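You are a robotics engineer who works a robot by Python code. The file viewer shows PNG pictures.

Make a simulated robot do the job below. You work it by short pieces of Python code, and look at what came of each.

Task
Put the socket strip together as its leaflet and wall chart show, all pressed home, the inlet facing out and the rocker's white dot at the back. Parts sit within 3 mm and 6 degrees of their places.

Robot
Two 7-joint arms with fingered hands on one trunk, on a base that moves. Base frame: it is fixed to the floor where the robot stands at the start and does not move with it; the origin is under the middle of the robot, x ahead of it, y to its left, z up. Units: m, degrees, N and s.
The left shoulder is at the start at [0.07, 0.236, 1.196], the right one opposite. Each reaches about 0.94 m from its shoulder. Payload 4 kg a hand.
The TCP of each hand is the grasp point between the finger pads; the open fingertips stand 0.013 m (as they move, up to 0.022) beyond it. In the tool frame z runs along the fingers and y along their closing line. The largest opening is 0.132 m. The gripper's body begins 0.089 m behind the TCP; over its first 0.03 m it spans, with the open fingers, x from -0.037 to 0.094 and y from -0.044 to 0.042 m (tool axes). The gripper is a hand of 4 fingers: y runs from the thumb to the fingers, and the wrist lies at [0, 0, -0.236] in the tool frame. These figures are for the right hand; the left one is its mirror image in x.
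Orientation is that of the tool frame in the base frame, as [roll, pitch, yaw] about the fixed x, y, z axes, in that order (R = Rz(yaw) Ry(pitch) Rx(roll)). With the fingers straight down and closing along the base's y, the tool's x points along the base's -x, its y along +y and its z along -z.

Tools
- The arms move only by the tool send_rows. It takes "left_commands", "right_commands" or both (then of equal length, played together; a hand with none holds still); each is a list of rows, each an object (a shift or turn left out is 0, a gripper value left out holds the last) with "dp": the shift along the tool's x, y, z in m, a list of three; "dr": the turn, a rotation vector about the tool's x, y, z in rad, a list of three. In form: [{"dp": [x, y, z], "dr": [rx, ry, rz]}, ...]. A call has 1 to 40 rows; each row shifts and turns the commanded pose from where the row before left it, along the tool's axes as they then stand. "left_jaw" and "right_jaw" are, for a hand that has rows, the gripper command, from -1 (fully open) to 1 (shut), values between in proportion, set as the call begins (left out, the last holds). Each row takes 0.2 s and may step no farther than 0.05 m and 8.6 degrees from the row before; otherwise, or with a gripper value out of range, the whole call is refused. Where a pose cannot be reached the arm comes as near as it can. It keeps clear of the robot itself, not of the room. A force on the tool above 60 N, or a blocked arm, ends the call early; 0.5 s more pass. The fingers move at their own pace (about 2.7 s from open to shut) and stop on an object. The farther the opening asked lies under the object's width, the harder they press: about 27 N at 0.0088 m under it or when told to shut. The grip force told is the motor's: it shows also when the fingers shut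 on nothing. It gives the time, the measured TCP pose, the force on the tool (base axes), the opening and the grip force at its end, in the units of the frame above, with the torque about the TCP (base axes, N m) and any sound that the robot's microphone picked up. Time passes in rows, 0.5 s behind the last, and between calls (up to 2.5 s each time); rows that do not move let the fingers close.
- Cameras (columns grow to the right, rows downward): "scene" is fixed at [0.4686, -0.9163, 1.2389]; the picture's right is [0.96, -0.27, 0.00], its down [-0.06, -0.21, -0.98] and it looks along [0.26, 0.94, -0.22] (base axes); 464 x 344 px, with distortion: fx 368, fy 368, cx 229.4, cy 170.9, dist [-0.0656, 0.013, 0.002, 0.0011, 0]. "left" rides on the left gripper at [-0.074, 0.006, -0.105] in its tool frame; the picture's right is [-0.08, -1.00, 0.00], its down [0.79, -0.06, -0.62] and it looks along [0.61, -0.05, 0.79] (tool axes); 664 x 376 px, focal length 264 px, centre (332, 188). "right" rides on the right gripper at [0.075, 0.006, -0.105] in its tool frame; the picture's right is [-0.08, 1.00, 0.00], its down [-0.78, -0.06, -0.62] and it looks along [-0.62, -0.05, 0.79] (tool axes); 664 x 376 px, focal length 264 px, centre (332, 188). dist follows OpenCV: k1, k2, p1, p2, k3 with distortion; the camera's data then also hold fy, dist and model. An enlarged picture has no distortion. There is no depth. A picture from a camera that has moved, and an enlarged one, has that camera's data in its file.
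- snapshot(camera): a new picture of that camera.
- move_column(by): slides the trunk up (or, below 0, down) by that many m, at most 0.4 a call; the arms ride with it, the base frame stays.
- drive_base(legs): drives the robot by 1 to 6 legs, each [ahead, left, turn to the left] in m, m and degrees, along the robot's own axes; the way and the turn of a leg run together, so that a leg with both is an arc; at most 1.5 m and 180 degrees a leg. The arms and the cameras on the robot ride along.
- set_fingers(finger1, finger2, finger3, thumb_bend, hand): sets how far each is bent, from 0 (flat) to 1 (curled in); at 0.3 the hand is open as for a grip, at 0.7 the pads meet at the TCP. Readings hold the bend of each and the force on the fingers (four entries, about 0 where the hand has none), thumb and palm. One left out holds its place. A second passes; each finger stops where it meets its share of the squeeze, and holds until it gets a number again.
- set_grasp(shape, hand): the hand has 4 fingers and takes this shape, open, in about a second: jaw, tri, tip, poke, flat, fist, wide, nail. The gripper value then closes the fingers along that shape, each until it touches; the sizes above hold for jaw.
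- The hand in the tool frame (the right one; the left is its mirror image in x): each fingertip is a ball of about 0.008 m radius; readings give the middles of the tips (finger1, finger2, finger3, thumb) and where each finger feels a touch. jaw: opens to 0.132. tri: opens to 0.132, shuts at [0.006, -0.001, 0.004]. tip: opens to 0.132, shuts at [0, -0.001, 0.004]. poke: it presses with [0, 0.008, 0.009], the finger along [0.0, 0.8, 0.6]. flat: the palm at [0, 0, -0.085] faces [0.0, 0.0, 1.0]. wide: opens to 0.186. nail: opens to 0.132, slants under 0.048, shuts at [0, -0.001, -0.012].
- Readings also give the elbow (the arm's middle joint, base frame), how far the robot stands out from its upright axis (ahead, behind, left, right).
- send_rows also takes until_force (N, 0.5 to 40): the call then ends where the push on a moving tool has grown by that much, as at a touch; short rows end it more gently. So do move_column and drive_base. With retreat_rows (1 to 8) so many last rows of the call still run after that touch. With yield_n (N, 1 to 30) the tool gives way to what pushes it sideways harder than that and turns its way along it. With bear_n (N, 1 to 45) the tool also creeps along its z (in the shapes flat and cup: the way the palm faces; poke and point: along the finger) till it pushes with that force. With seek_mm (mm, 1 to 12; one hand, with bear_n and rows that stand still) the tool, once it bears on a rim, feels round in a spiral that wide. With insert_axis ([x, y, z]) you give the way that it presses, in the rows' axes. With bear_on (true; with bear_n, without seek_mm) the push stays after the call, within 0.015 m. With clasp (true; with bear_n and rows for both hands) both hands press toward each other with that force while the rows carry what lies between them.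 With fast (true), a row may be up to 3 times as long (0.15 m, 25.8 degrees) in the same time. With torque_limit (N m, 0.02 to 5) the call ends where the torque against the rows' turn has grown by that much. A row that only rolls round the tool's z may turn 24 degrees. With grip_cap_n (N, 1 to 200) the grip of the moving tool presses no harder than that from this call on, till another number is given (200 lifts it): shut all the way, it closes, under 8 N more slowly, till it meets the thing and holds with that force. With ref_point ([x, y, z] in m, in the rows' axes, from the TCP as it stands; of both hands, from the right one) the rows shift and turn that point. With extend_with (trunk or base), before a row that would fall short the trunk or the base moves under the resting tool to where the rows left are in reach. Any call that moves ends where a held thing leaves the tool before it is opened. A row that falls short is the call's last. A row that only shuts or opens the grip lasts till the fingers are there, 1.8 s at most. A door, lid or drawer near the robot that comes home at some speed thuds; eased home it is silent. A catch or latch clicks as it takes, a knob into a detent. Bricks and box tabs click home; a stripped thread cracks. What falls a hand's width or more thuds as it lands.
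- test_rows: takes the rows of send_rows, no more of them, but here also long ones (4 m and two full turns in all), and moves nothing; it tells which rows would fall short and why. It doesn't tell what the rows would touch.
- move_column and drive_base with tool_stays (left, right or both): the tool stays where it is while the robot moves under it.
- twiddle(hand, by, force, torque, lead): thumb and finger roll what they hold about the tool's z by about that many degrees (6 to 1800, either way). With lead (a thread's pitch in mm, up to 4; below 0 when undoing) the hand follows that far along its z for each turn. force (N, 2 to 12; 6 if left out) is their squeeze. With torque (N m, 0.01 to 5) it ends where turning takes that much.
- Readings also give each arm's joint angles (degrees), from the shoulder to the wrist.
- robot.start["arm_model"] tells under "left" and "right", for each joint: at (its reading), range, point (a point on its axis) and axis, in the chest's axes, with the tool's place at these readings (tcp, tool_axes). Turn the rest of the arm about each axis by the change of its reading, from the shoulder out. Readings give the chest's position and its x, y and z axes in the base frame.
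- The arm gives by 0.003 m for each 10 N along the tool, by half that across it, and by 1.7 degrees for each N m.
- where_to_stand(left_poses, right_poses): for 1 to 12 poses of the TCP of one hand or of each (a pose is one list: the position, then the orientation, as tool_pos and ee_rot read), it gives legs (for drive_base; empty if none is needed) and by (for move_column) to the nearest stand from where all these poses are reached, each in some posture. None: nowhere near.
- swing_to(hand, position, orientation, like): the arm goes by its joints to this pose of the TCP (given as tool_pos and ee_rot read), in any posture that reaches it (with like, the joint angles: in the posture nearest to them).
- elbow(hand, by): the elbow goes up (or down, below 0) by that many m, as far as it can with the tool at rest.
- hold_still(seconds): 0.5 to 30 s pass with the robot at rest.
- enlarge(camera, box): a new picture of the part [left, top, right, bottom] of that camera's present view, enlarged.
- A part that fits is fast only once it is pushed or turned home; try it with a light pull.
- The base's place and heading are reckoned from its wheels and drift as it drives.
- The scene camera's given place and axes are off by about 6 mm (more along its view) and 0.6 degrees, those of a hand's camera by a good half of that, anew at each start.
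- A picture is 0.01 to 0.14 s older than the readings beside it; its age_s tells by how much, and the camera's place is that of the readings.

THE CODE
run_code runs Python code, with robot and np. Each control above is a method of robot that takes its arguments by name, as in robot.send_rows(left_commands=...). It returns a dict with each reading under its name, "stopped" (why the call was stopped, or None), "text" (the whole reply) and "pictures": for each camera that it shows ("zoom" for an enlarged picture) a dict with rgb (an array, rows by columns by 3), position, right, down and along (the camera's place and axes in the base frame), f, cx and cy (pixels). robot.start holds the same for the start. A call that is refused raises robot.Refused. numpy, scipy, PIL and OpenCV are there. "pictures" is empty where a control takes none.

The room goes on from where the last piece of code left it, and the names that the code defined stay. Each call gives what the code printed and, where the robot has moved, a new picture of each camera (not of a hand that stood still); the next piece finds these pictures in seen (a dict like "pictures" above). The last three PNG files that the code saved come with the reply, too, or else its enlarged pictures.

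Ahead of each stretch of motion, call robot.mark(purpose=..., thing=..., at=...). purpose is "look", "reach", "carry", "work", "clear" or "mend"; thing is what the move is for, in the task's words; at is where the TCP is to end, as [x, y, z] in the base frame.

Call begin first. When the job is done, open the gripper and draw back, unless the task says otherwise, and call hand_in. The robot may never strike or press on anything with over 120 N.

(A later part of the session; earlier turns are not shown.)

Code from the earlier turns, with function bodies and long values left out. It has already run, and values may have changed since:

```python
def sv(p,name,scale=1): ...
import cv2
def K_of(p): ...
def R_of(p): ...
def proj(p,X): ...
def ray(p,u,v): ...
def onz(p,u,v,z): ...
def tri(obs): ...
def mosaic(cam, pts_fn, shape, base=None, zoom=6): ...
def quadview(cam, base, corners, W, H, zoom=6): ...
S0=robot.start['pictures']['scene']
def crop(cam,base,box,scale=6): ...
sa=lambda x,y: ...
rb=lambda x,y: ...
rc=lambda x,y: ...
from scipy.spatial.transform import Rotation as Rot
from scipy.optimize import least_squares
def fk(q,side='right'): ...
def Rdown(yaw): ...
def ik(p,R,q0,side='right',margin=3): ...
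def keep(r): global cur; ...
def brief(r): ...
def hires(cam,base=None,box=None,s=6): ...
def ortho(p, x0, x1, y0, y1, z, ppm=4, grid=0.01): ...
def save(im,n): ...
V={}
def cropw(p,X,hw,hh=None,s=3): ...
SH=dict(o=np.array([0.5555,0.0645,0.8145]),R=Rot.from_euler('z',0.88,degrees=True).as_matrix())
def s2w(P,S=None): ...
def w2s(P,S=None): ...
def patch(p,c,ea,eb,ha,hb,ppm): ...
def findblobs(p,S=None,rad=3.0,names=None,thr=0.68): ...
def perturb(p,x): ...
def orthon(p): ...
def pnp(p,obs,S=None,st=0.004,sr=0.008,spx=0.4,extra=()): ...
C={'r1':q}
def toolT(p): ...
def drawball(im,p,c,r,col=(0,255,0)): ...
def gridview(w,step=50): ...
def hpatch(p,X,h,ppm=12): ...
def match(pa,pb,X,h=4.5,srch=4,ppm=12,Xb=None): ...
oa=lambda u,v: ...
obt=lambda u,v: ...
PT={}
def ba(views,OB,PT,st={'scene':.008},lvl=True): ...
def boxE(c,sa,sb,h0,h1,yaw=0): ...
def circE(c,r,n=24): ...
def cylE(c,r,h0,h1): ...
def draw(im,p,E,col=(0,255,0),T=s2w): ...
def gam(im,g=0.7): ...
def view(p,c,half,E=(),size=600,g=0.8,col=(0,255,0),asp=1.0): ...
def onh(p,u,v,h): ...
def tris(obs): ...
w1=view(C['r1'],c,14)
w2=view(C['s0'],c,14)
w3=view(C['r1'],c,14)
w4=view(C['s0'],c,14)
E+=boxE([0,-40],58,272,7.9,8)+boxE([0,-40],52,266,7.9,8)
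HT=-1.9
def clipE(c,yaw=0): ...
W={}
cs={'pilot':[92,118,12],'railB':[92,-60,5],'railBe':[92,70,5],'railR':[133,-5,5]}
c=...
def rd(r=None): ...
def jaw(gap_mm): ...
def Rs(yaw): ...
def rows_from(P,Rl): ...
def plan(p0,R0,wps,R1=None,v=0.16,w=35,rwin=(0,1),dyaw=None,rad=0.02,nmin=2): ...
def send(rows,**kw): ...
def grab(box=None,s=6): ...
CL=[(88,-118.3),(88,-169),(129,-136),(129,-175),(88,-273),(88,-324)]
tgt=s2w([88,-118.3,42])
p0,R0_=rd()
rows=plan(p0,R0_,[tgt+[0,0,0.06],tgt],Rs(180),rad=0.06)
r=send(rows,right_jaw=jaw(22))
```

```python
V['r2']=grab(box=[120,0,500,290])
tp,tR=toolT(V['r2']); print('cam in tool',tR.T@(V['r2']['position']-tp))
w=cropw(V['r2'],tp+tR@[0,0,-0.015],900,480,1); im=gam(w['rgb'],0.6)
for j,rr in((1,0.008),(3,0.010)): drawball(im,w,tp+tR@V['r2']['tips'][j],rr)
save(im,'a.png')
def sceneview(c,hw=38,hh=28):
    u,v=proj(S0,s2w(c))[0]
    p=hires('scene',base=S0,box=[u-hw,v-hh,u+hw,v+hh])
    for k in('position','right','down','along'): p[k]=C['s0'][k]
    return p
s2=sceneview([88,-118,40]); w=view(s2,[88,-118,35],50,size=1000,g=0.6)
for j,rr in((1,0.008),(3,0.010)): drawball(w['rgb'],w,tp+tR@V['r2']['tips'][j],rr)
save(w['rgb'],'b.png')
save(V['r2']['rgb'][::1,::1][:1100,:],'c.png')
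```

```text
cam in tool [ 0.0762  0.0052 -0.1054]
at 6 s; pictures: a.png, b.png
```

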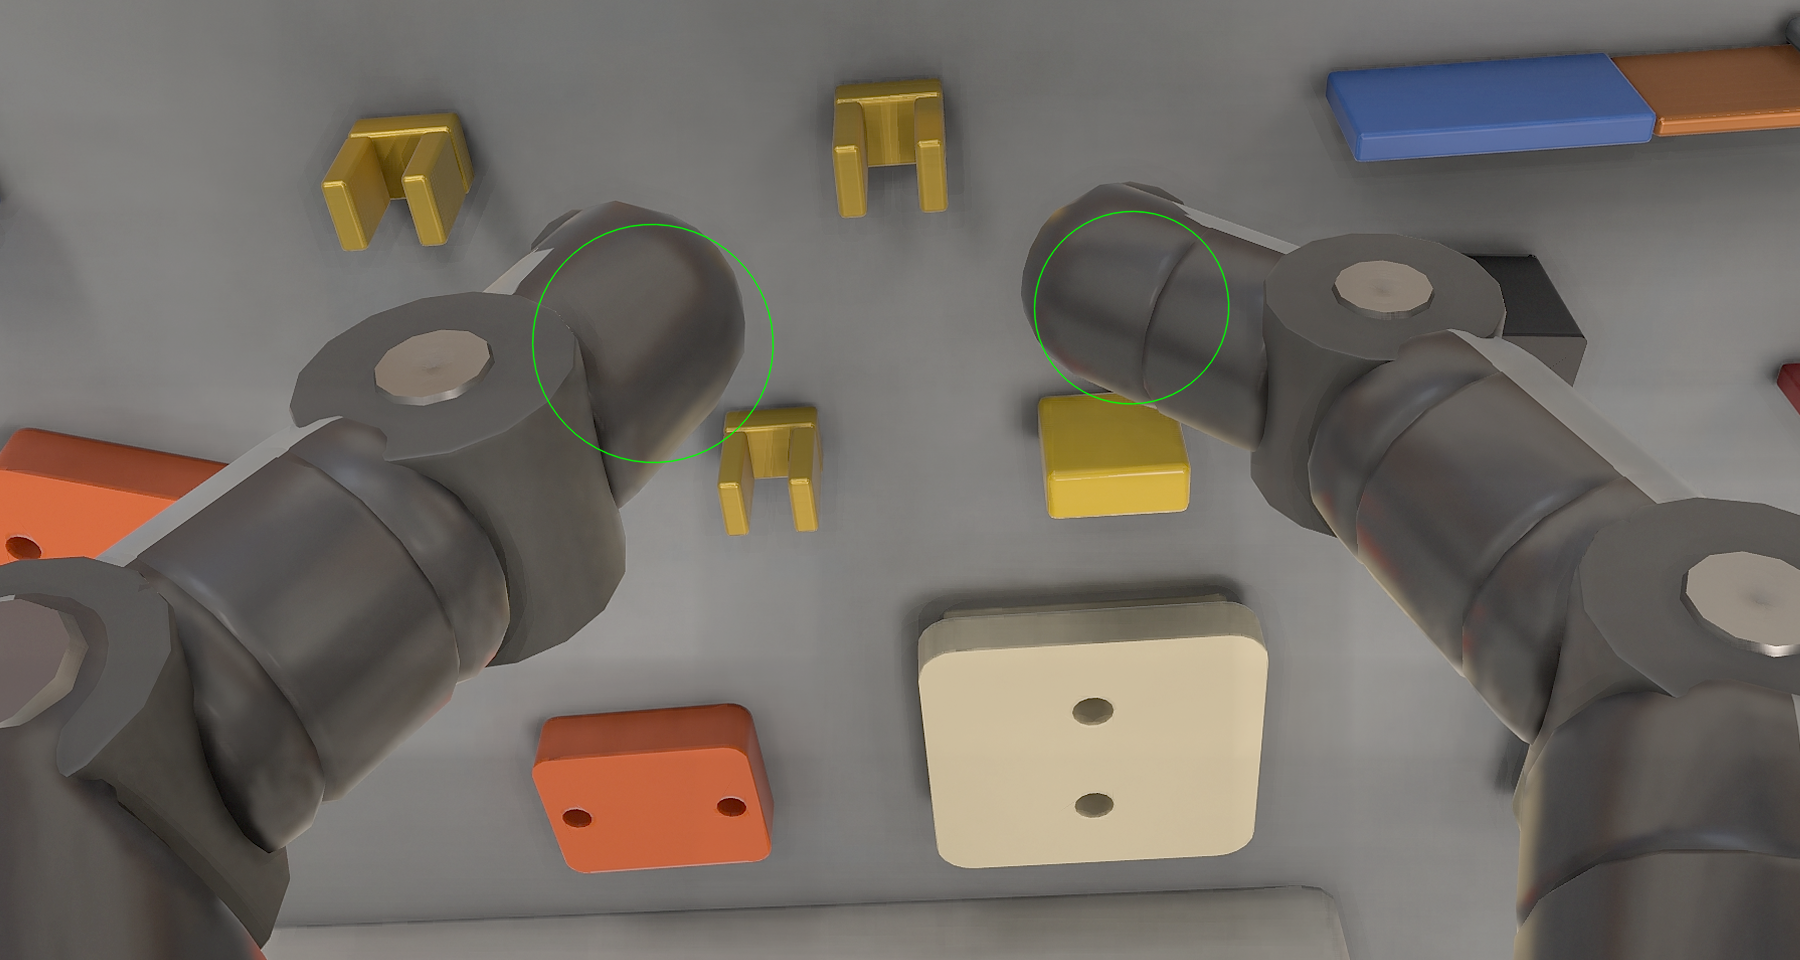

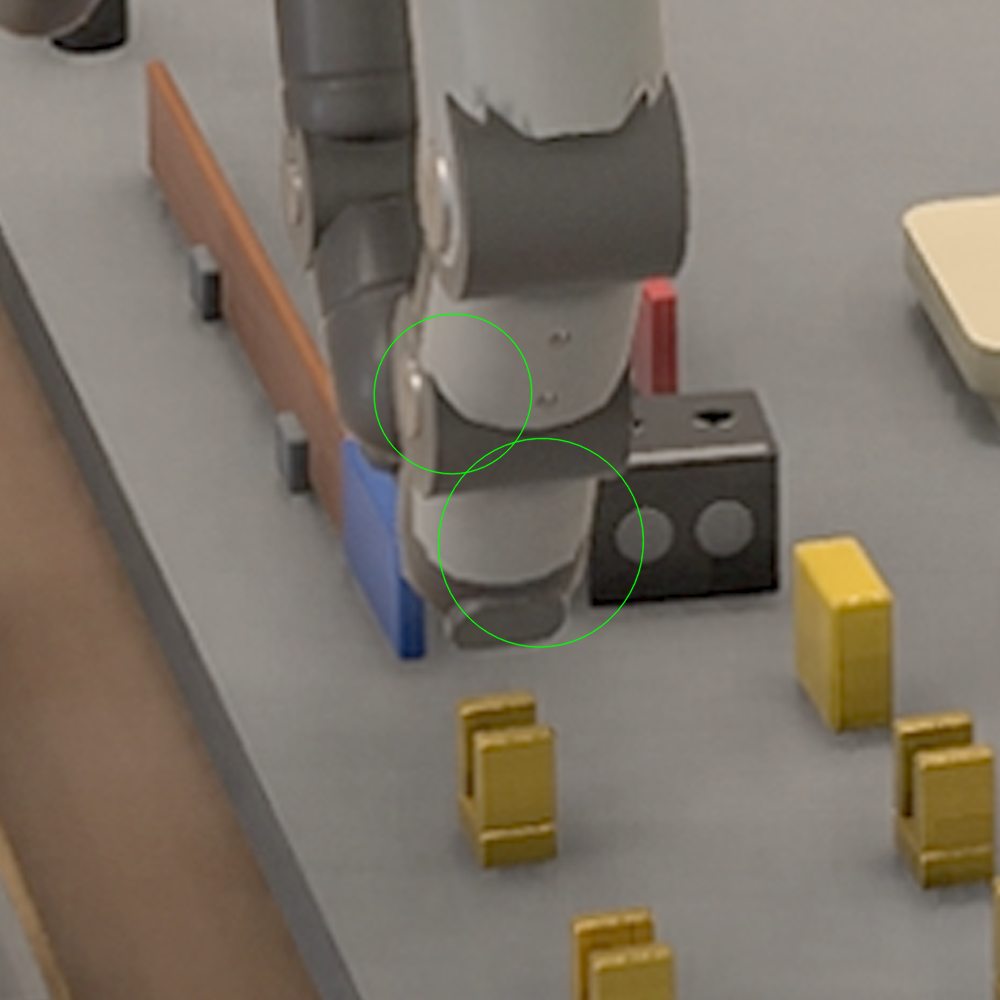

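```python
def locate(p,names,init=None,srch=3,h=3.4,st=0.004,sr=0.008,minsc=0.75,shell=True,verbose=True,ref='r1',iters=2):
    q=init or p; q=dict(q); q['rgb']=p['rgb']; q.update(f=p['f'],cx=p['cx'],cy=p['cy'])
    prior=q
    for it in range(iters):
        ex_=[];nm=[]
        for k in names:
            X=PT[k]; u,v=proj(q,X)[0]; m=40
            if not(m<u<p['rgb'].shape[1]-m and m<v<p['rgb'].shape[0]-m): continue
            uv,sc=match(C[ref],q,X,h=h,srch=srch if it==0 else 1)
            if sc>minsc: ex_.append((X,uv)); nm.append(k)
        qq=q
        ob={}
        if shell:
            # shell blobs, searched round the present estimate
            ob=findblobs(q,rad=srch if it==0 else 1.2,names=shell if shell is not True else None)
        if len(ob)+len(ex_)==0: print('no landmarks'); return q,{}
        q,x,res=pnp(prior,ob,extra=ex_,st=st,sr=sr)
    if verbose: print('loc',list(ob)+nm,'dx',(x[:3]*1000).round(2),np.degrees(x[3:]).round(2),'res px',np.abs(res).max(1).round(1))
    return q,dict(ob=ob,ex=ex_,nm=nm)
# clip prong tops as landmarks, from the first view
HTOP=11.6
def fit_prongs(p,c,htop=HTOP,srch=3):
    ppm=16; im,P,A,B=patch(p,s2w([c[0],c[1],htop]),SH['R'][:,0],SH['R'][:,1],6+srch,7+srch,ppm)
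    return im,P,A,B
ims=[]
for c in CL:
    im,P,A,B=fit_prongs(C['r1'],c,srch=1); im=gam(im).copy(); h_,w_=im.shape[:2]
    for d in(4,-4): cv2.rectangle(im,(int(w_//2+(d-1.1)*16),int(h_//2-3.6*16)),(int(w_//2+(d+1.1)*16),int(h_//2+3.6*16)),(0,255,0),1)
    ims.append(im)
save(cv2.resize(np.hstack(ims),None,fx=1.2,fy=1.2),'a.png')
C['r2'],inf=locate(V['r2'],['F1a','F1b','S2a','S2b','S1a','S1b','jBR'],shell=False,srch=4,minsc=0.6)
```

```text
loc ['F1a', 'F1b', 'S2a', 'S2b', 'S1b', 'jBR'] dx [ 0.44 -0.88  0.78] [0.03 0.03 0.04] res px [0.  0.1 0.1 0.1 0.2 0.1]
at 6 s; pictures: a.png
```

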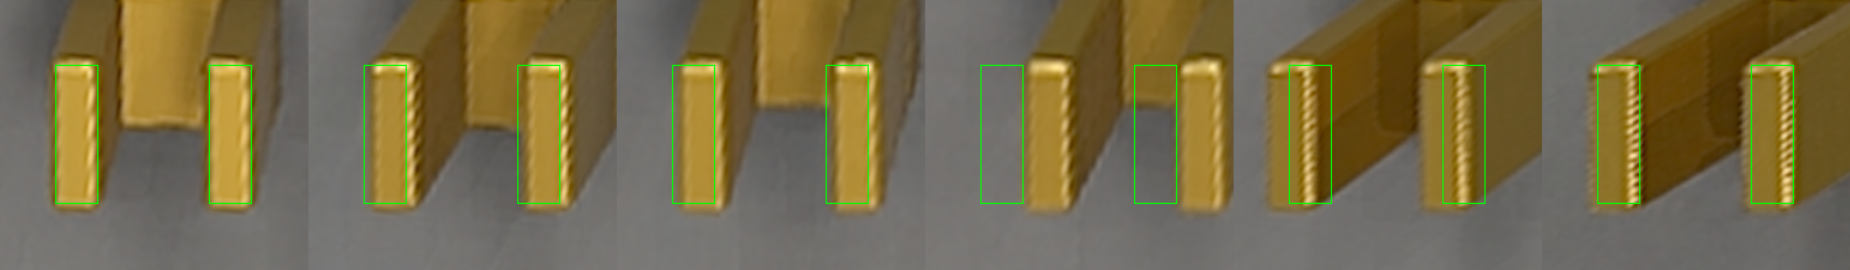

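```python
CL=[(88,-118.3),(88,-168.5),(129,-135.5),(129,-172.5),(88,-273.9),(88,-324.1)]
def withpose(p,q):
    p=dict(p)
    for k in('position','right','down','along'): p[k]=q[k]
    return p
wa=withpose(cropw(V['r2'],tp+tR@[0,0,-0.015],900,480,1),C['r2']); wb=w
print('tool rep',w2s(tp))
print('thumb distal cap',tris([(wa,433,367),(wb,415,390)]))
print('finger mid cap',tris([(wa,1757,600),(wb,294,200)]))
print('cam',w2s(C['r2']['position']))
# thumb mid-plane from the scene view: rivets and nail at guessed b
def onb(p,u,v,b):
    o=w2s(p['position']); d=ray(p,u,v)@SH['R']; return o+d*(b-o[1])/d[1]
def ona(p,u,v,a):
    o=w2s(p['position']); d=ray(p,u,v)@SH['R']; return o+d*(a-o[0])/d[0]
for b in(-136,-138,-140): print(b,onb(wb,455,645,b),onb(wb,558,637,b))
w1=view(C['r2'],[85,-138,40],16,size=800,g=0.6); w2=view(C['r2'],[85,-100,40],16,size=800,g=0.6)
save(np.hstack([w1['rgb'],w2['rgb']]),'a.png')
w3=view(s2,[85,-135,42],20,size=900,g=0.6); save(w3['rgb'],'b.png')
```

```text
tool rep [  88.2001 -117.8685   43.2   ]
thumb distal cap (array([  72.99, -148.12,   60.7 ]), np.float64(0.55))
finger mid cap (array([ 86.81, -60.23,  56.96]), np.float64(26.94))
cam [  11.995  -111.9495  147.5432]
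-136 [  79.3112 -136.       28.4364] [  89.661  -136.       27.9363]
-138 [  78.883  -138.       29.3693] [  89.2083 -138.       28.8704]
-140 [  78.4548 -140.       30.3022] [  88.7557 -140.       29.8045]
at 6 s; pictures: a.png, b.png
```

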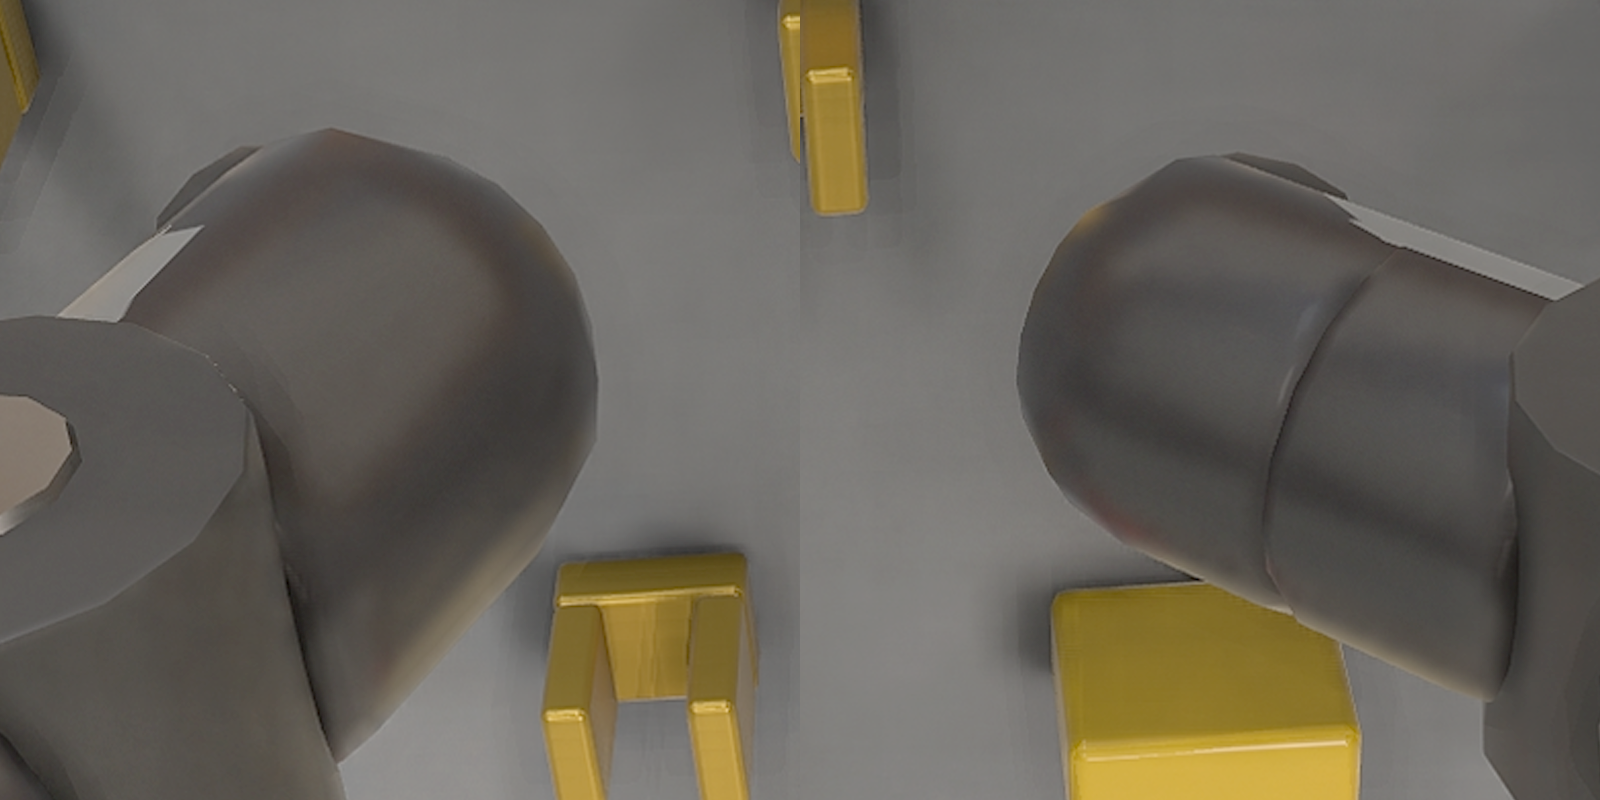

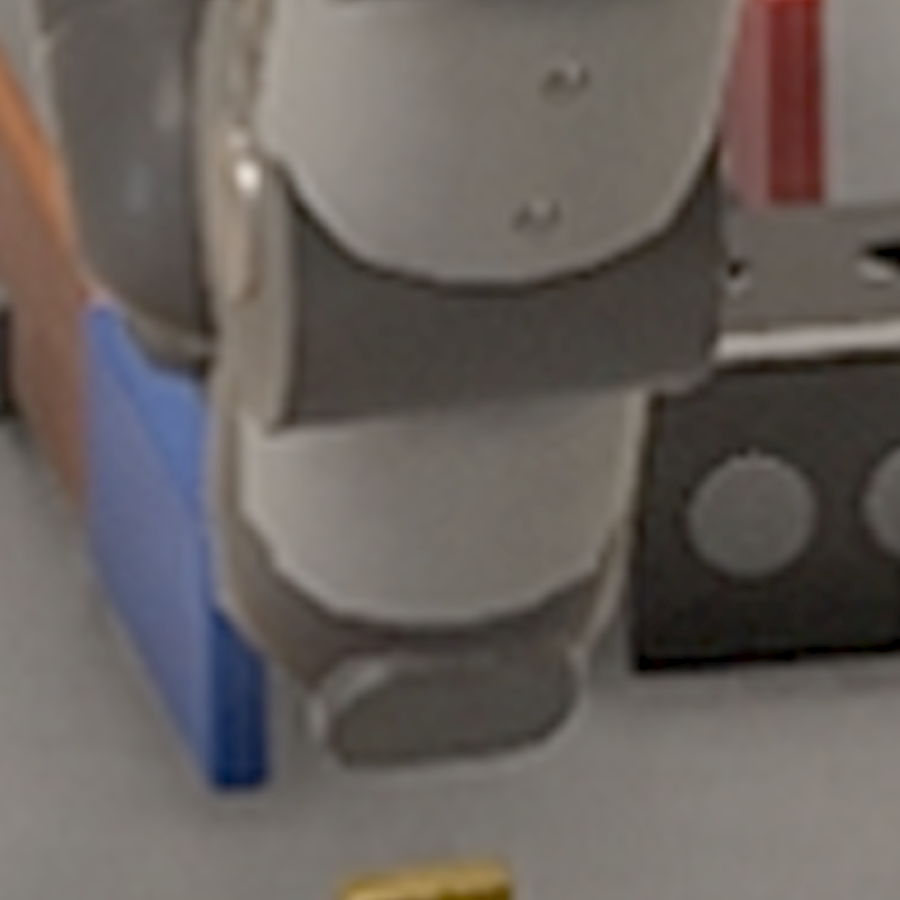

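```python
th=ona(w1,355,383,83.3); fi=ona(w2,421,360,82.9); print(th,fi,fi-th)
cam=w2s(C['r2']['position'])
print('thumb rel cam',th-cam,'finger rel cam',fi-cam)
for k in('r1','r2'):
    tp_,tR_=toolT(V[k]); print(k,'rep Rcam in tool\n',R_of(V[k])@tR_,'\n pnp\n',R_of(C[k])@tR_, 'cam',tR_.T@(C[k]['position']-tp_))
p=robot.start['pictures']['right']; tp_,tR_=rd(robot.start); print(R_of(p)@tR_, tR_.T@(p['position']-tp_))
```

```text
[  83.3    -139.3602   41.1157] [ 82.9    -99.2295  40.3856] [-0.4    40.1307 -0.7301]
thumb rel cam [  71.305   -27.4107 -106.4275] finger rel cam [  70.905    12.72   -107.1576]
r1 rep Rcam in tool
 [[-0.0774  0.997  -0.0003]
 [-0.7844 -0.0611 -0.6173]
 [-0.6155 -0.0475  0.7867]] 
 pnp
 [[-0.0775  0.997   0.0001]
 [-0.7838 -0.0608 -0.6181]
 [-0.6162 -0.048   0.7861]] cam [ 0.0745  0.0065 -0.104 ]
r2 rep Rcam in tool
 [[-0.0778  0.997   0.0008]
 [-0.7857 -0.0608 -0.6157]
 [-0.6137 -0.0485  0.788 ]] 
 pnp
 [[-0.0775  0.997   0.0017]
 [-0.7854 -0.06   -0.6161]
 [-0.6142 -0.0491  0.7877]] cam [ 0.0764  0.0056 -0.1042]
[[-0.0778  0.997   0.0005]
 [-0.7848 -0.061  -0.6167]
 [-0.6148 -0.0483  0.7872]] [ 0.0749  0.0051 -0.1058]
at 6 s; pictures: none, as the robot has not moved
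```

```python
Xp=np.array([0.0711,0.0067,-0.1025])
_M=sum(R_of(C[k])@toolT(V[k])[1] for k in('r1','r2')); U,_,Vt=np.linalg.svd(_M); XR=U@Vt   # rows: cam axes in tool axes
def tool_from_cam(q):
    Rt=R_of(q).T@XR; return q['position']-Rt@Xp,Rt
def cam_from_tool(p,pos,Rt):
    q=dict(p); q['position']=pos+Rt@Xp; q['right'],q['down'],q['along']=XR@Rt.T; return q
XN=np.array([0.075,0.006,-0.105])
def rep_tool(p):
    Rt=R_of(p).T@XR; return 0.5*(p['position']-Rt@XN+p['tp']),Rt
OFFL=[tool_from_cam(C[k])[0]-rep_tool(V[k])[0] for k in('r1','r2')]; print(np.array(OFFL)*1000)
def OFF(): return np.mean(OFFL[-6:],0)
def guess(p):
    pos,Rt=rep_tool(p); return cam_from_tool(p,pos+OFF(),Rt)
def show_tool(pos,Rt,tag=''):
    e=Rot.from_matrix(SH['R'].T@Rt@Rdown(0).T).as_euler('xyz',degrees=True)
    print(tag,'tool(shell)',w2s(pos).round(2),'tilt a,b / yaw',e.round(2))
# rounded convex pieces: (vertices mm, radius mm)
def rbox(c,sa,sb,h0,h1,r=0.4):
    return (np.array([[c[0]+i*(sa/2-r),c[1]+j*(sb/2-r),h] for h in(h0+r,h1-r) for i in(-1,1) for j in(-1,1)]),r)
def rrbox(c,sa,sb,h0,h1,rc,r=0.4,n=6):
    P=[]
    for k,(i,j) in enumerate(((1,1),(-1,1),(-1,-1),(1,-1))):
        for t in np.linspace(0,np.pi/2,n)+k*np.pi/2:
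            for h in(h0+r,h1-r): P.append([c[0]+i*(sa/2-rc)+(rc-r)*np.cos(t),c[1]+j*(sb/2-rc)+(rc-r)*np.sin(t),h])
    return (np.array(P),r)
def posed(x,T0):
    # x: shift mm (shell axes), rotvec deg about the model point 'piv'
    t0,R0_,piv=T0; Rd=Rot.from_rotvec(np.radians(x[3:6])).as_matrix(); Rm=Rd@R0_
    return t0+R0_@piv-Rm@piv+x[:3],Rm
def sil_samples(p,model,t,Rm,step=4):
    hulls=[]
    for Pm,r in model:
        Wp=s2w(Pm@Rm.T+t); uv=proj(p,Wp); idx=cv2.convexHull(uv.astype(np.float32),returnPoints=False)[:,0]
        rp=r/1000*p['f']/np.mean((Wp-p['position'])@p['along']); hulls.append((uv[idx],Pm[idx],rp))
    out=[]
    for n,(uv,Pm,rp) in enumerate(hulls):
        cen=uv.mean(0)
        for i in range(len(uv)):
            j=(i+1)%len(uv); d=uv[j]-uv[i]; L=np.linalg.norm(d)
            if L<1.5: continue
            nn=np.array([d[1],-d[0]])/L
            if nn@(uv[i]-cen)<0: nn=-nn
            m=max(1,int(L/step))
            for s in (np.arange(m)+.5)/m:
                pt=uv[i]+s*d+nn*(rp+3)
                if any(k!=n and cv2.pointPolygonTest(h[0].astype(np.float32),(float(pt[0]),float(pt[1])),True)>-h[2]-2 for k,h in enumerate(hulls)): continue
                out.append((Pm[i]+s*(Pm[j]-Pm[i]),nn,rp))
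    return np.array([o[0] for o in out]),np.array([o[1] for o in out]),np.array([o[2] for o in out])
def score(p,kind):
    f=p['rgb'].astype(np.float32); R_,G_,B_=f[...,0],f[...,1],f[...,2]; s=f.sum(2)+30
    if kind=='gold': return ((R_+G_)/2-B_)/s*3
    if kind=='red': return (R_-(G_+B_)/2)/s*3
    if kind=='blue': return (B_-(R_+G_)/2)/s*3
    if kind=='dark': return -np.log(s)*0.6
    if kind=='light': return np.log(s)*0.6
    if kind=='sat': return (f.max(2)-f.min(2))/s*3
def fit_sil(ps,model,T0,sig,kind,wins=(14,7,4,3),ming=0.04,excl=None,x0=None):
    ps=ps if isinstance(ps,list) else [ps]
    Ss=[cv2.GaussianBlur(score(p,kind),(0,0),0.7) for p in ps]; x=np.zeros(6) if x0 is None else np.array(x0,float); sig=np.array(sig,float)
    for win in wins:
        data=[]
        for p,S in zip(ps,Ss):
            t,Rm=posed(x,T0); Pm,N,rp=sil_samples(p,model,t,Rm)
            uv=proj(p,s2w(Pm@Rm.T+t))+N*rp[:,None]
            ds=np.arange(-win,win+.01,0.5); q=uv[:,None]+ds[None,:,None]*N[:,None]
            pr=cv2.remap(S,q[...,0].astype(np.float32),q[...,1].astype(np.float32),cv2.INTER_LINEAR)
            g=np.zeros_like(pr); g[:,1:-1]=pr[:,:-2]-pr[:,2:]
            gi=(g*np.exp(-(ds/win)**2*0.5)).argmax(1); gm=g[np.arange(len(gi)),gi]
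            ok=(gm>ming)&(gi>1)&(gi<len(ds)-2)&(uv[:,0]>win)&(uv[:,1]>win)&(uv[:,0]<S.shape[1]-win)&(uv[:,1]<S.shape[0]-win)
            if excl is not None: ok&=~excl(Pm,uv,p)
            gi=np.clip(gi,1,len(ds)-2); ar=np.arange(len(gi)); a_,b_,c_=g[ar,gi-1],g[ar,gi],g[ar,gi+1]
            off=ds[gi]+0.5*np.clip((a_-c_)/(2*(a_-2*b_+c_)-1e-9),-1,1)
            data.append((p,Pm[ok],N[ok],rp[ok],(uv+N*off[:,None])[ok]))
        def f(x):
            t,Rm=posed(x,T0)
            return np.concatenate([(((proj(p,s2w(Pm@Rm.T+t))-E)*N).sum(1)+rp)/1.0 for p,Pm,N,rp,E in data if len(Pm)]+[x/sig])
        s=least_squares(f,x,loss='cauchy' if win<8 else 'soft_l1',x_scale=np.minimum(sig,1)); x=s.x
    t,Rm=posed(x,T0); res=s.fun[:-6]
    print(' fit n',len(res),'med res %.2f'%np.median(np.abs(res)),'mean %.2f'%np.median(res),'x',x.round(2),'-> t',t.round(2),'rot',Rot.from_matrix(Rm).as_euler('xyz',degrees=True).round(2))
    return t,Rm
def overlay(p,model,t,Rm,half=14,E=(),size=700,c=None,g=0.75,asp=1.0):
    cen=np.mean([m[0].mean(0) for m in model],0)@Rm.T+t if c is None else c
    w=view(p,cen,half,E,size,g,col=(0,255,255),asp=asp); Pm,N,rp=sil_samples(w,model,t,Rm,step=7)
    for u,v in proj(w,s2w(Pm@Rm.T+t))+N*rp[:,None]: cv2.circle(w['rgb'],(int(round(u*4)),int(round(v*4))),4,(0,255,0),-1,cv2.LINE_AA,2)
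    return w
Rz=lambda a:Rot.from_euler('z',a,degrees=True).as_matrix()
CLIP=[rbox([0,0],7.5,11,0,3.4,0.4),rbox([0,4],7.3,2.4,3,13.5,0.5),rbox([0,-4],7.3,2.4,3,13.5,0.5)]
FLAT=[2,2,0.001,0.001,0.001,2]
ims=[]
for c in CL[:3]:
    t,Rm=fit_sil(C['r2'],CLIP,(np.array([*c,HT]),np.eye(3),np.array([0,0,7.])),[2,2,1,.001,.001,2],'gold'); ims.append(overlay(C['r2'],CLIP,t,Rm,10,size=600)['rgb'])
save(np.hstack(ims),'a.png'); show_tool(*tool_from_cam(C['r2']))
```

```text
[[-3.7302 -0.3144  2.0227]
 [-4.7114 -0.7919  1.5219]]
 fit n 101 med res 0.34 mean -0.02 x [-0.18 -0.15  0.25 -0.    0.   -0.16] -> t [  87.82 -118.45   -1.65] rot [-0.    0.   -0.16]
 fit n 117 med res 1.12 mean -0.51 x [-2.27  1.74  4.68 -0.    0.    1.26] -> t [  85.73 -166.76    2.78] rot [-0.    0.    1.26]
 fit n 92 med res 0.33 mean -0.14 x [-0.17 -0.1   0.32  0.    0.    0.59] -> t [ 128.83 -135.6    -1.58] rot [0.   0.   0.59]
 tool(shell) [  82.77 -119.     44.84] tilt a,b / yaw [  0.14  -0.17 179.92]
at 6 s; pictures: a.png
```

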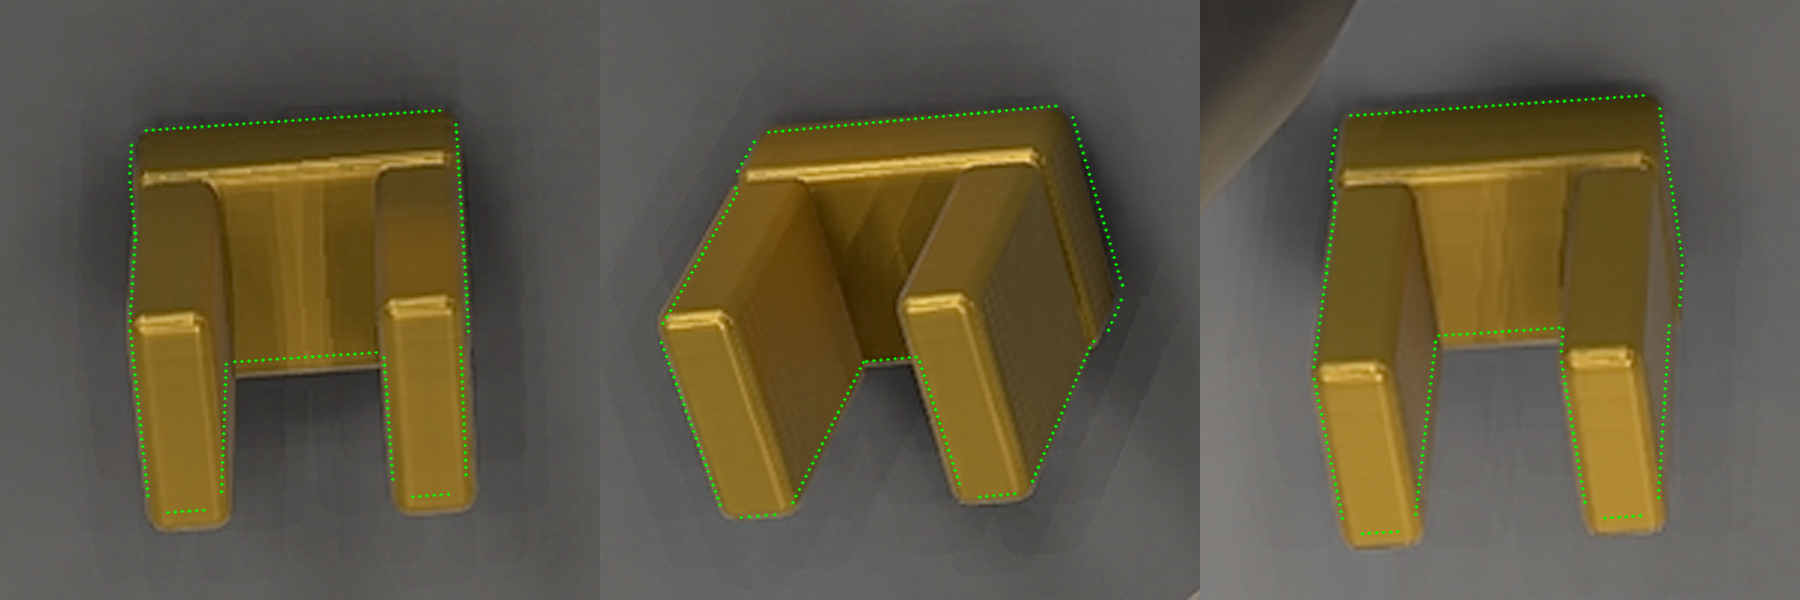

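```python
_score=score
def score(p,kind):
    if kind=='gold': return np.clip(_score(p,'gold'),0,0.45)
    return _score(p,kind)
def mkclip(wa=8,wb=11,hb=3.6,pa=7.8,pt=2.6,H=13.8,r=0.55): return [rbox([0,0],wa,wb,0,hb,r),rbox([0,4],pa,pt,2,H,r),rbox([0,-4],pa,pt,2,H,r)]
CLIP=mkclip()
ims=[];ims2=[]
for c in CL[:2]+CL[4:5]:
    ps=[C['r1'],C['s0']]+([C['r2']] if c[1]>-200 else [])
    t,Rm=fit_sil(ps,CLIP,(np.array([*c,HT]),np.eye(3),np.array([0,0,7.])),[1,1,1,.001,.001,.001],'gold',wins=(6,4,3)); ims.append(overlay(ps[-1] if c[1]>-200 else ps[0],CLIP,t,Rm,10,size=600)['rgb']); ims2.append(overlay(C['s0'],CLIP,t,Rm,10,size=600)['rgb'])
save(np.vstack([np.hstack(ims),np.hstack(ims2)]),'a.png')
```

```text
fit n 190 med res 0.67 mean -0.65 x [-0.18 -0.07  0.62  0.    0.    0.  ] -> t [  87.82 -118.37   -1.28] rot [0. 0. 0.]
 fit n 194 med res 0.83 mean -0.83 x [-0.16  0.04  0.54  0.    0.    0.  ] -> t [  87.84 -168.46   -1.36] rot [0. 0. 0.]
 fit n 76 med res 0.61 mean -0.61 x [ 0.08 -0.06  0.19  0.    0.    0.  ] -> t [  88.08 -273.96   -1.71] rot [0. 0. 0.]
at 6 s; pictures: a.png
```

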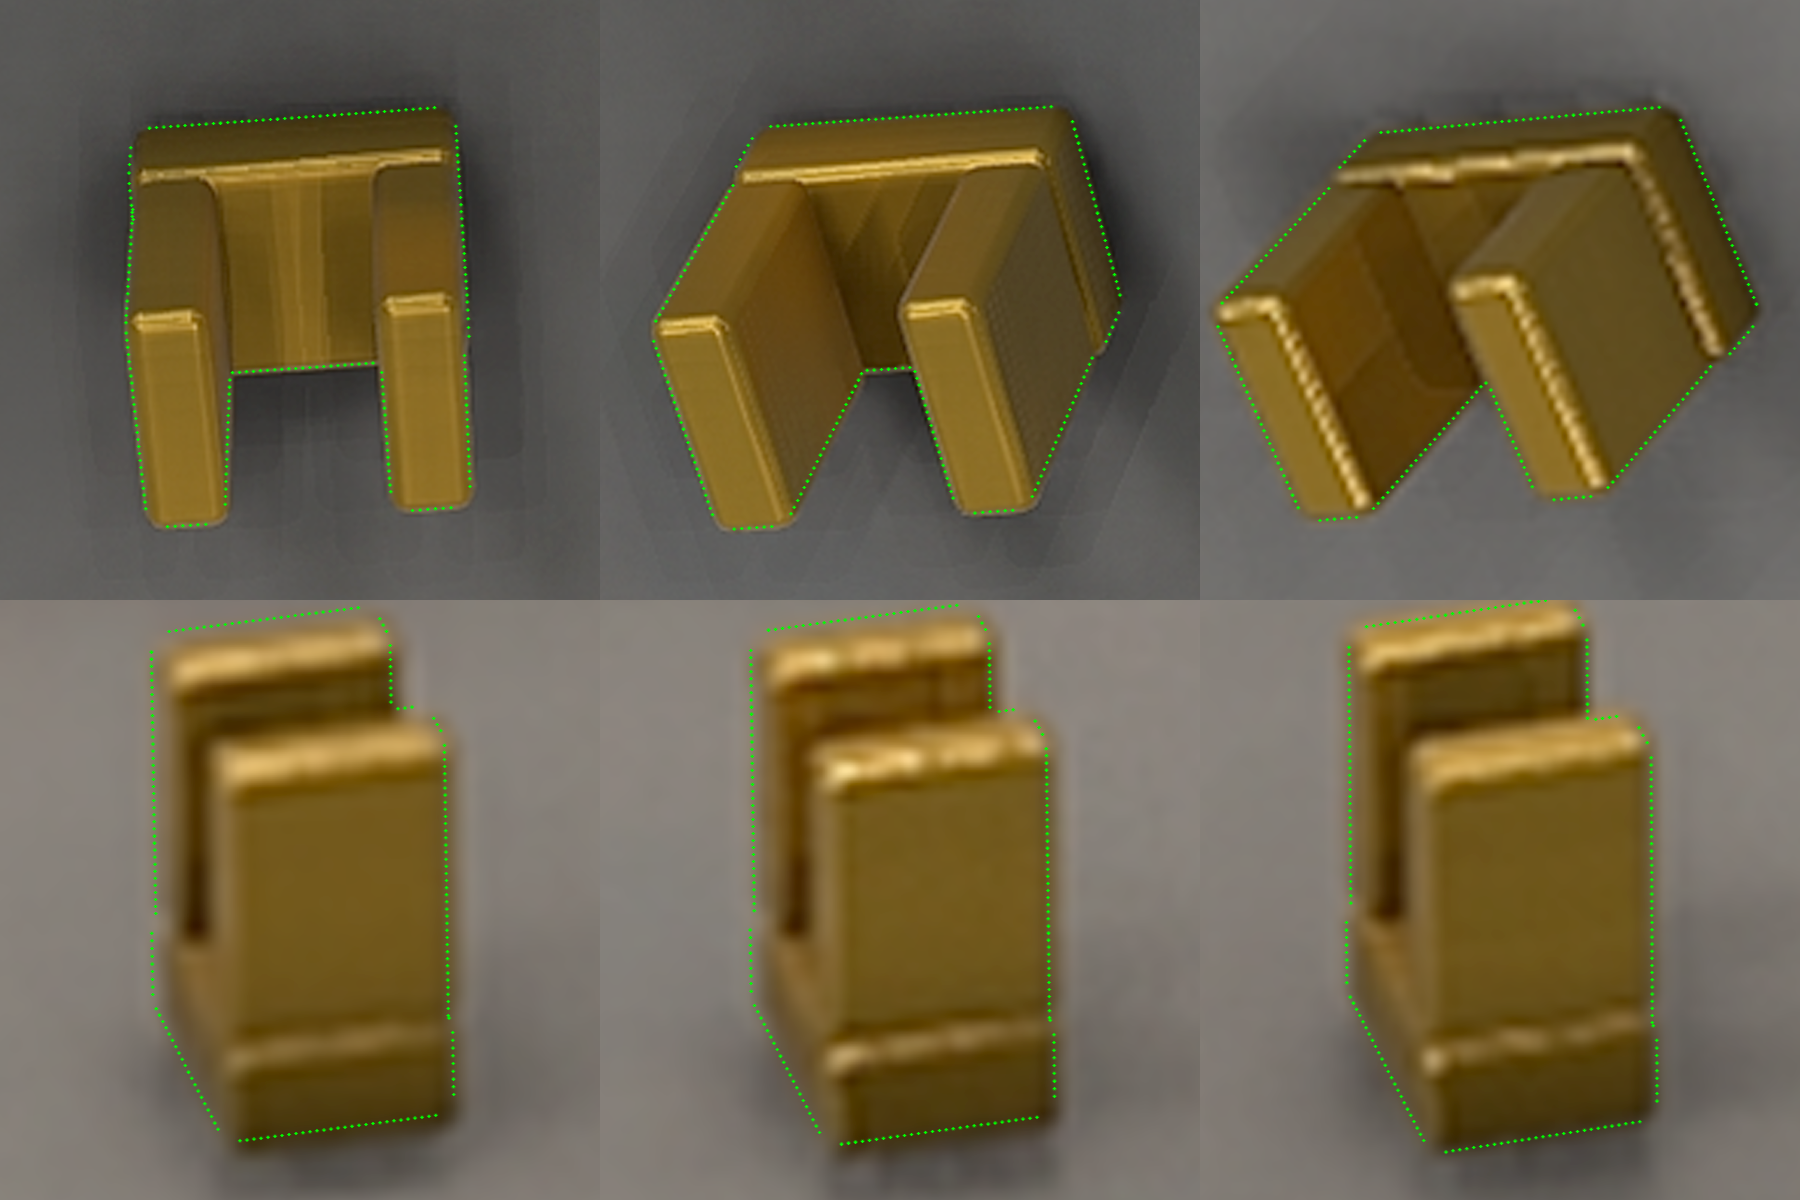

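```python
HT=-1.8
EST=tool_from_cam(C['r2'])
def move(wps,yaw=None,R1=None,est=None,v=0.16,rad=0.02,rwin=(0,1),dyaw=None,w=35,nmin=2,tail=0,**kw):
    """waypoints in shell mm, from the best estimate of the present pose"""
    global EST
    p0,R0=est or EST
    if R1 is None: R1=Rs(yaw) if yaw is not None else R0
    rows=plan(p0,R0,[s2w(x) for x in wps],R1,v=v,rad=rad,rwin=rwin,dyaw=dyaw,w=w,nmin=nmin)+[{}]*tail
    before=rd(); r=send(rows,**kw)
    if r['stopped']: EST=(rd()[0]+OFF(),rd()[1]); print(r['stopped'])
    else: EST=(s2w(wps[-1]),R1)
    show_tool(rd()[0]+OFF(),rd()[1],'rep')
    return r
TRAY=['F1a','F1b','F2a','F2b','F3a','F3b','S1a','S1b','S2a','S2b','S3a','S3b','jBR','jBL','tFL','tFR','tBR','jFR']
NV=[2]
def look(box,names=(),shell=False,upd=True,**kw):
    global EST,PV,PC
    p=grab(box=box); NV[0]+=1; k='r%d'%NV[0]; V[k]=p
    q,inf=locate(p,list(names),init=guess(p),shell=shell,st=0.0008,sr=0.002,**kw); C[k]=q; PV,PC=p,q
    pos,Rt=tool_from_cam(q); o=pos-rep_tool(p)[0]
    if upd and inf and len(inf['ob'])+len(inf['ex'])>=3: OFFL.append(o)
    EST=(pos,Rt); show_tool(pos,Rt,k); print('   off',(o*1000).round(2))
    return q
r=move([(90,-118.35,30),(90,-118.35,15.2)],180)
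q=look([170,100,480,300],['F1a','F1b','S2a','S2b','S1a','S1b','F2a','F2b'])
t,Rm=fit_sil(q,CLIP,(np.array([*CL[0],HT]),np.eye(3),np.array([0,0,7.])),[1,1,.2,.001,.001,1],'gold',wins=(8,4,3))
w=overlay(q,CLIP,t,Rm,22,size=700,asp=2); pos,Rt=EST
for j,rr in((1,0.0081),(3,0.0097)): drawball(w['rgb'],w,pos+Rt@np.array(cur['right_fingertips'][j]),rr)
save(w['rgb'],'a.png')
```

```text
t 7.5 stop None pos [0.6502, -0.051, 0.8278] rot [179.9, 0.1, -179.2] F [0.2, 0.3, 0.6] T [-0.02, 0.0, 0.02] gap 0.0234 grip 0.0
rep tool(shell) [  88.69 -117.43   15.07] tilt a,b / yaw [ -0.1    0.1  179.92]
loc ['F1a', 'F1b', 'S2a', 'S2b'] dx [-0.23  0.29  0.53] [0.04 0.03 0.16] res px [0.1 0.  0.1 0.1]
r3 tool(shell) [  89.47 -117.64   14.72] tilt a,b / yaw [ -0.16   0.2  179.89]
   off [-3.62 -0.9   1.58]
 fit n 146 med res 0.36 mean -0.19 x [-1.06  0.05  1.9   0.   -0.   -0.05] -> t [  86.94 -118.25    0.1 ] rot [ 0.   -0.   -0.05]
at 7 s; pictures: scene, right, a.png
```

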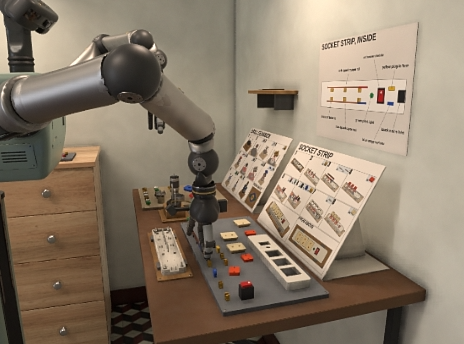

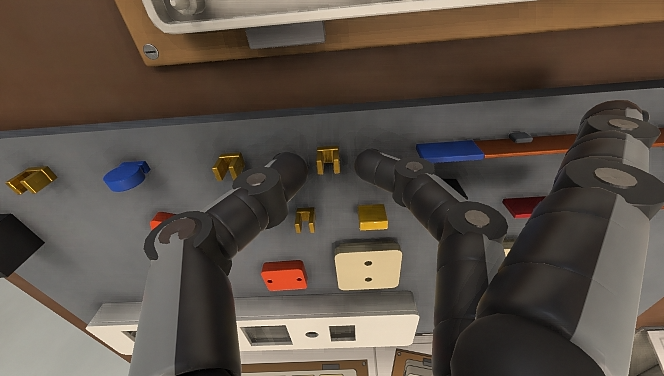

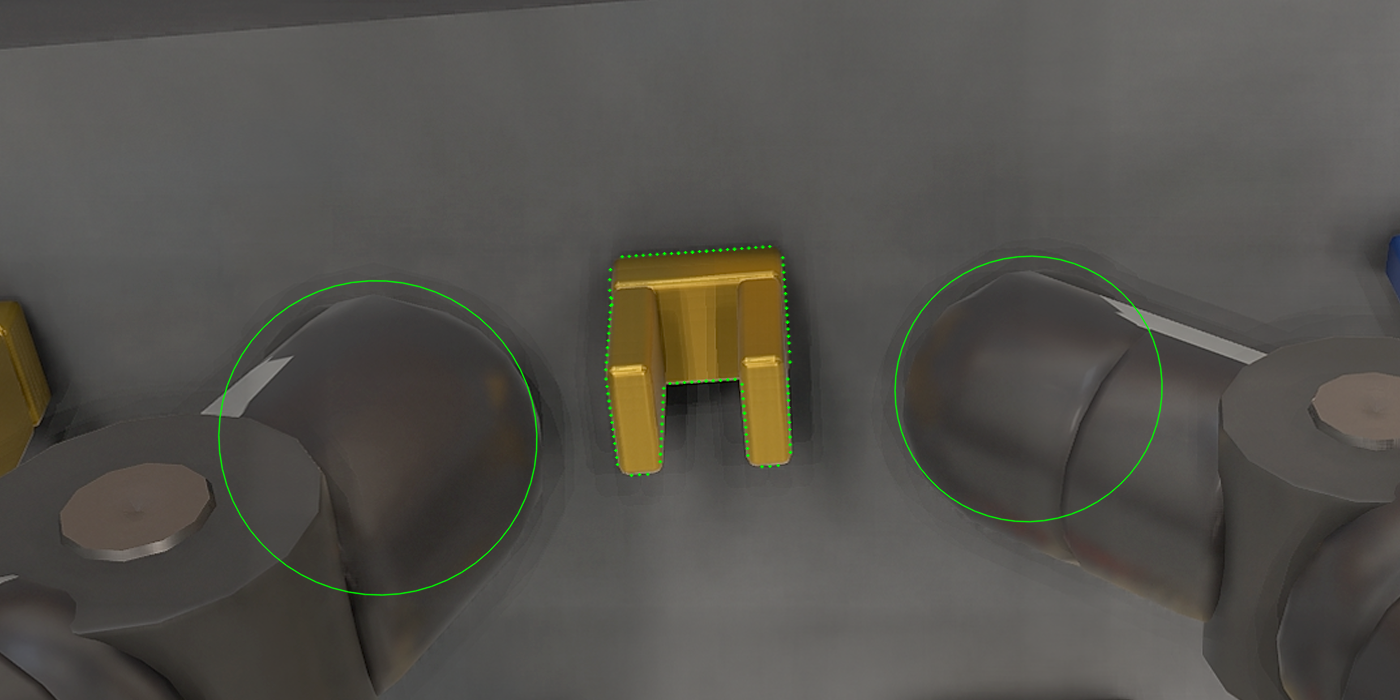

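```python
import inspect
def fit_sil(ps,model,T0,sig,kind,wins=(14,7,4,3),ming=0.04,excl=None,x0=None,spx=3.0,quiet=False):
    ps=ps if isinstance(ps,list) else [ps]
    Ss=[cv2.GaussianBlur(score(p,kind),(0,0),0.7) for p in ps]; x=np.zeros(7); sig=np.r_[np.array(sig,float),2.0]
    if x0 is not None: x[:6]=x0
    for win in wins:
        data=[]
        for p,S in zip(ps,Ss):
            t,Rm=posed(x,T0); Pm,N,rp=sil_samples(p,model,t,Rm)
            uv=proj(p,s2w(Pm@Rm.T+t))+N*(rp+x[6])[:,None]
            ds=np.arange(-win,win+.01,0.5); q=uv[:,None]+ds[None,:,None]*N[:,None]
            pr=cv2.remap(S,q[...,0].astype(np.float32),q[...,1].astype(np.float32),cv2.INTER_LINEAR)
            g=np.zeros_like(pr); g[:,1:-1]=pr[:,:-2]-pr[:,2:]
            gi=(g*np.exp(-(ds/win)**2*0.5)).argmax(1); gm=g[np.arange(len(gi)),gi]
            ok=(gm>ming)&(gi>1)&(gi<len(ds)-2)&(uv[:,0]>win)&(uv[:,1]>win)&(uv[:,0]<S.shape[1]-win)&(uv[:,1]<S.shape[0]-win)
            if excl is not None: ok&=~excl(Pm,uv,p)
            gi=np.clip(gi,1,len(ds)-2); ar=np.arange(len(gi)); a_,b_,c_=g[ar,gi-1],g[ar,gi],g[ar,gi+1]
            off=ds[gi]+0.5*np.clip((a_-c_)/(2*(a_-2*b_+c_)-1e-9),-1,1)
            data.append((p,Pm[ok],N[ok],rp[ok],(uv+N*off[:,None])[ok]))
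        def raw(x):
            t,Rm=posed(x,T0)
            return np.concatenate([(((proj(p,s2w(Pm@Rm.T+t))-E)*N).sum(1)+rp+x[6]) for p,Pm,N,rp,E in data if len(Pm)])
        c=max(0.8,win/4)
        def f(x):
            r=raw(x); return np.r_[np.sign(r)*c*np.sqrt(np.log1p((r/c)**2))/spx,x/sig]
        s=least_squares(f,x,x_scale=np.minimum(sig,1)); x=s.x
    t,Rm=posed(x,T0); res=raw(x)
    if not quiet: print(' fit n',len(res),'med res %.2f'%np.median(np.abs(res)),'x',x.round(2),'-> t',t.round(2),'rot',Rot.from_matrix(Rm).as_euler('xyz',degrees=True).round(2))
    return t,Rm
Xp=np.array([0.0711,0.00615,-0.1025])
OFFL=[tool_from_cam(C[k])[0]-rep_tool(V[k])[0] for k in('r1','r2','r3')]
EST=tool_from_cam(C['r3']); show_tool(*EST)
t,Rm=fit_sil(q,CLIP,(np.array([*CL[0],HT]),np.eye(3),np.array([0,0,7.])),[1,1,.2,.001,.001,1],'gold',wins=(8,4,3))
p0,R0=EST; rows=plan(p0,R0,[s2w([t[0]+2,t[1],15.2])],R0,nmin=1)[:]+[{}]*4
print(rows)
r=send(rows,right_jaw=1.0,grip_cap_n=15); print(r['right_fingertips'],r['right_finger forces'],[ (k,r[k]) for k in r if 'touch' in k or 'sound' in k])
q=look([250,110,420,290],['F1a','F1b','S2a','S2b'])
t,Rm=fit_sil(q,CLIP,(np.array([*CL[0],HT]),np.eye(3),np.array([0,0,7.])),[1,1,.2,2,2,2],'gold',wins=(10,4,3))
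w=overlay(q,CLIP,t,Rm,22,size=700,asp=2); save(w['rgb'],'a.png')
```

```text
tool(shell) [  89.47 -117.09   14.73] tilt a,b / yaw [ -0.16   0.2  179.89]
 fit n 152 med res 0.27 x [ 0.12 -0.07  0.    0.   -0.    0.03  1.33] -> t [  88.12 -118.37   -1.8 ] rot [ 0.   -0.    0.03]
[{'dp': [-0.0006516655385341415, -0.001271612255069967, -0.00047499790282519314], 'dr': [0.0, 0.0, 0.0]}, {}, {}, {}, {}]
t 9.0 stop None pos [0.6512, -0.053, 0.8287] rot [179.9, 0.2, -179.2] F [0.2, -0.6, 0.0] T [0.03, 0.03, 0.04] gap 0.0063 grip 15.3
[[0.0226, 0.0938, -0.005], [-0.0006, 0.0099, 0.005], [-0.0232, 0.094, -0.0052], [0.0001, -0.012, 0.0035]] [0.0, 14.0, 0.1, 0.0, 14.1, 0.1] [('right_touch', [None, [-0.0004, 0.0053, 0.0051], None, [0.0005, -0.0047, 0.0036]])]
loc ['F1a', 'F1b', 'S2a', 'S2b'] dx [0.35 0.09 0.24] [ 0.04 -0.01  0.1 ] res px [0.2 0.1 0.2 0.1]
r4 tool(shell) [  89.97 -118.31   16.12] tilt a,b / yaw [ -0.19   0.2  179.95]
   off [-3.7   0.22  1.63]
 fit n 91 med res 0.29 x [ 0.54 -0.05  0.01 -0.41 -0.1   0.4   1.73] -> t [  88.55 -118.4    -1.79] rot [-0.41 -0.1   0.4 ]
at 9 s; pictures: scene, right, a.png
```

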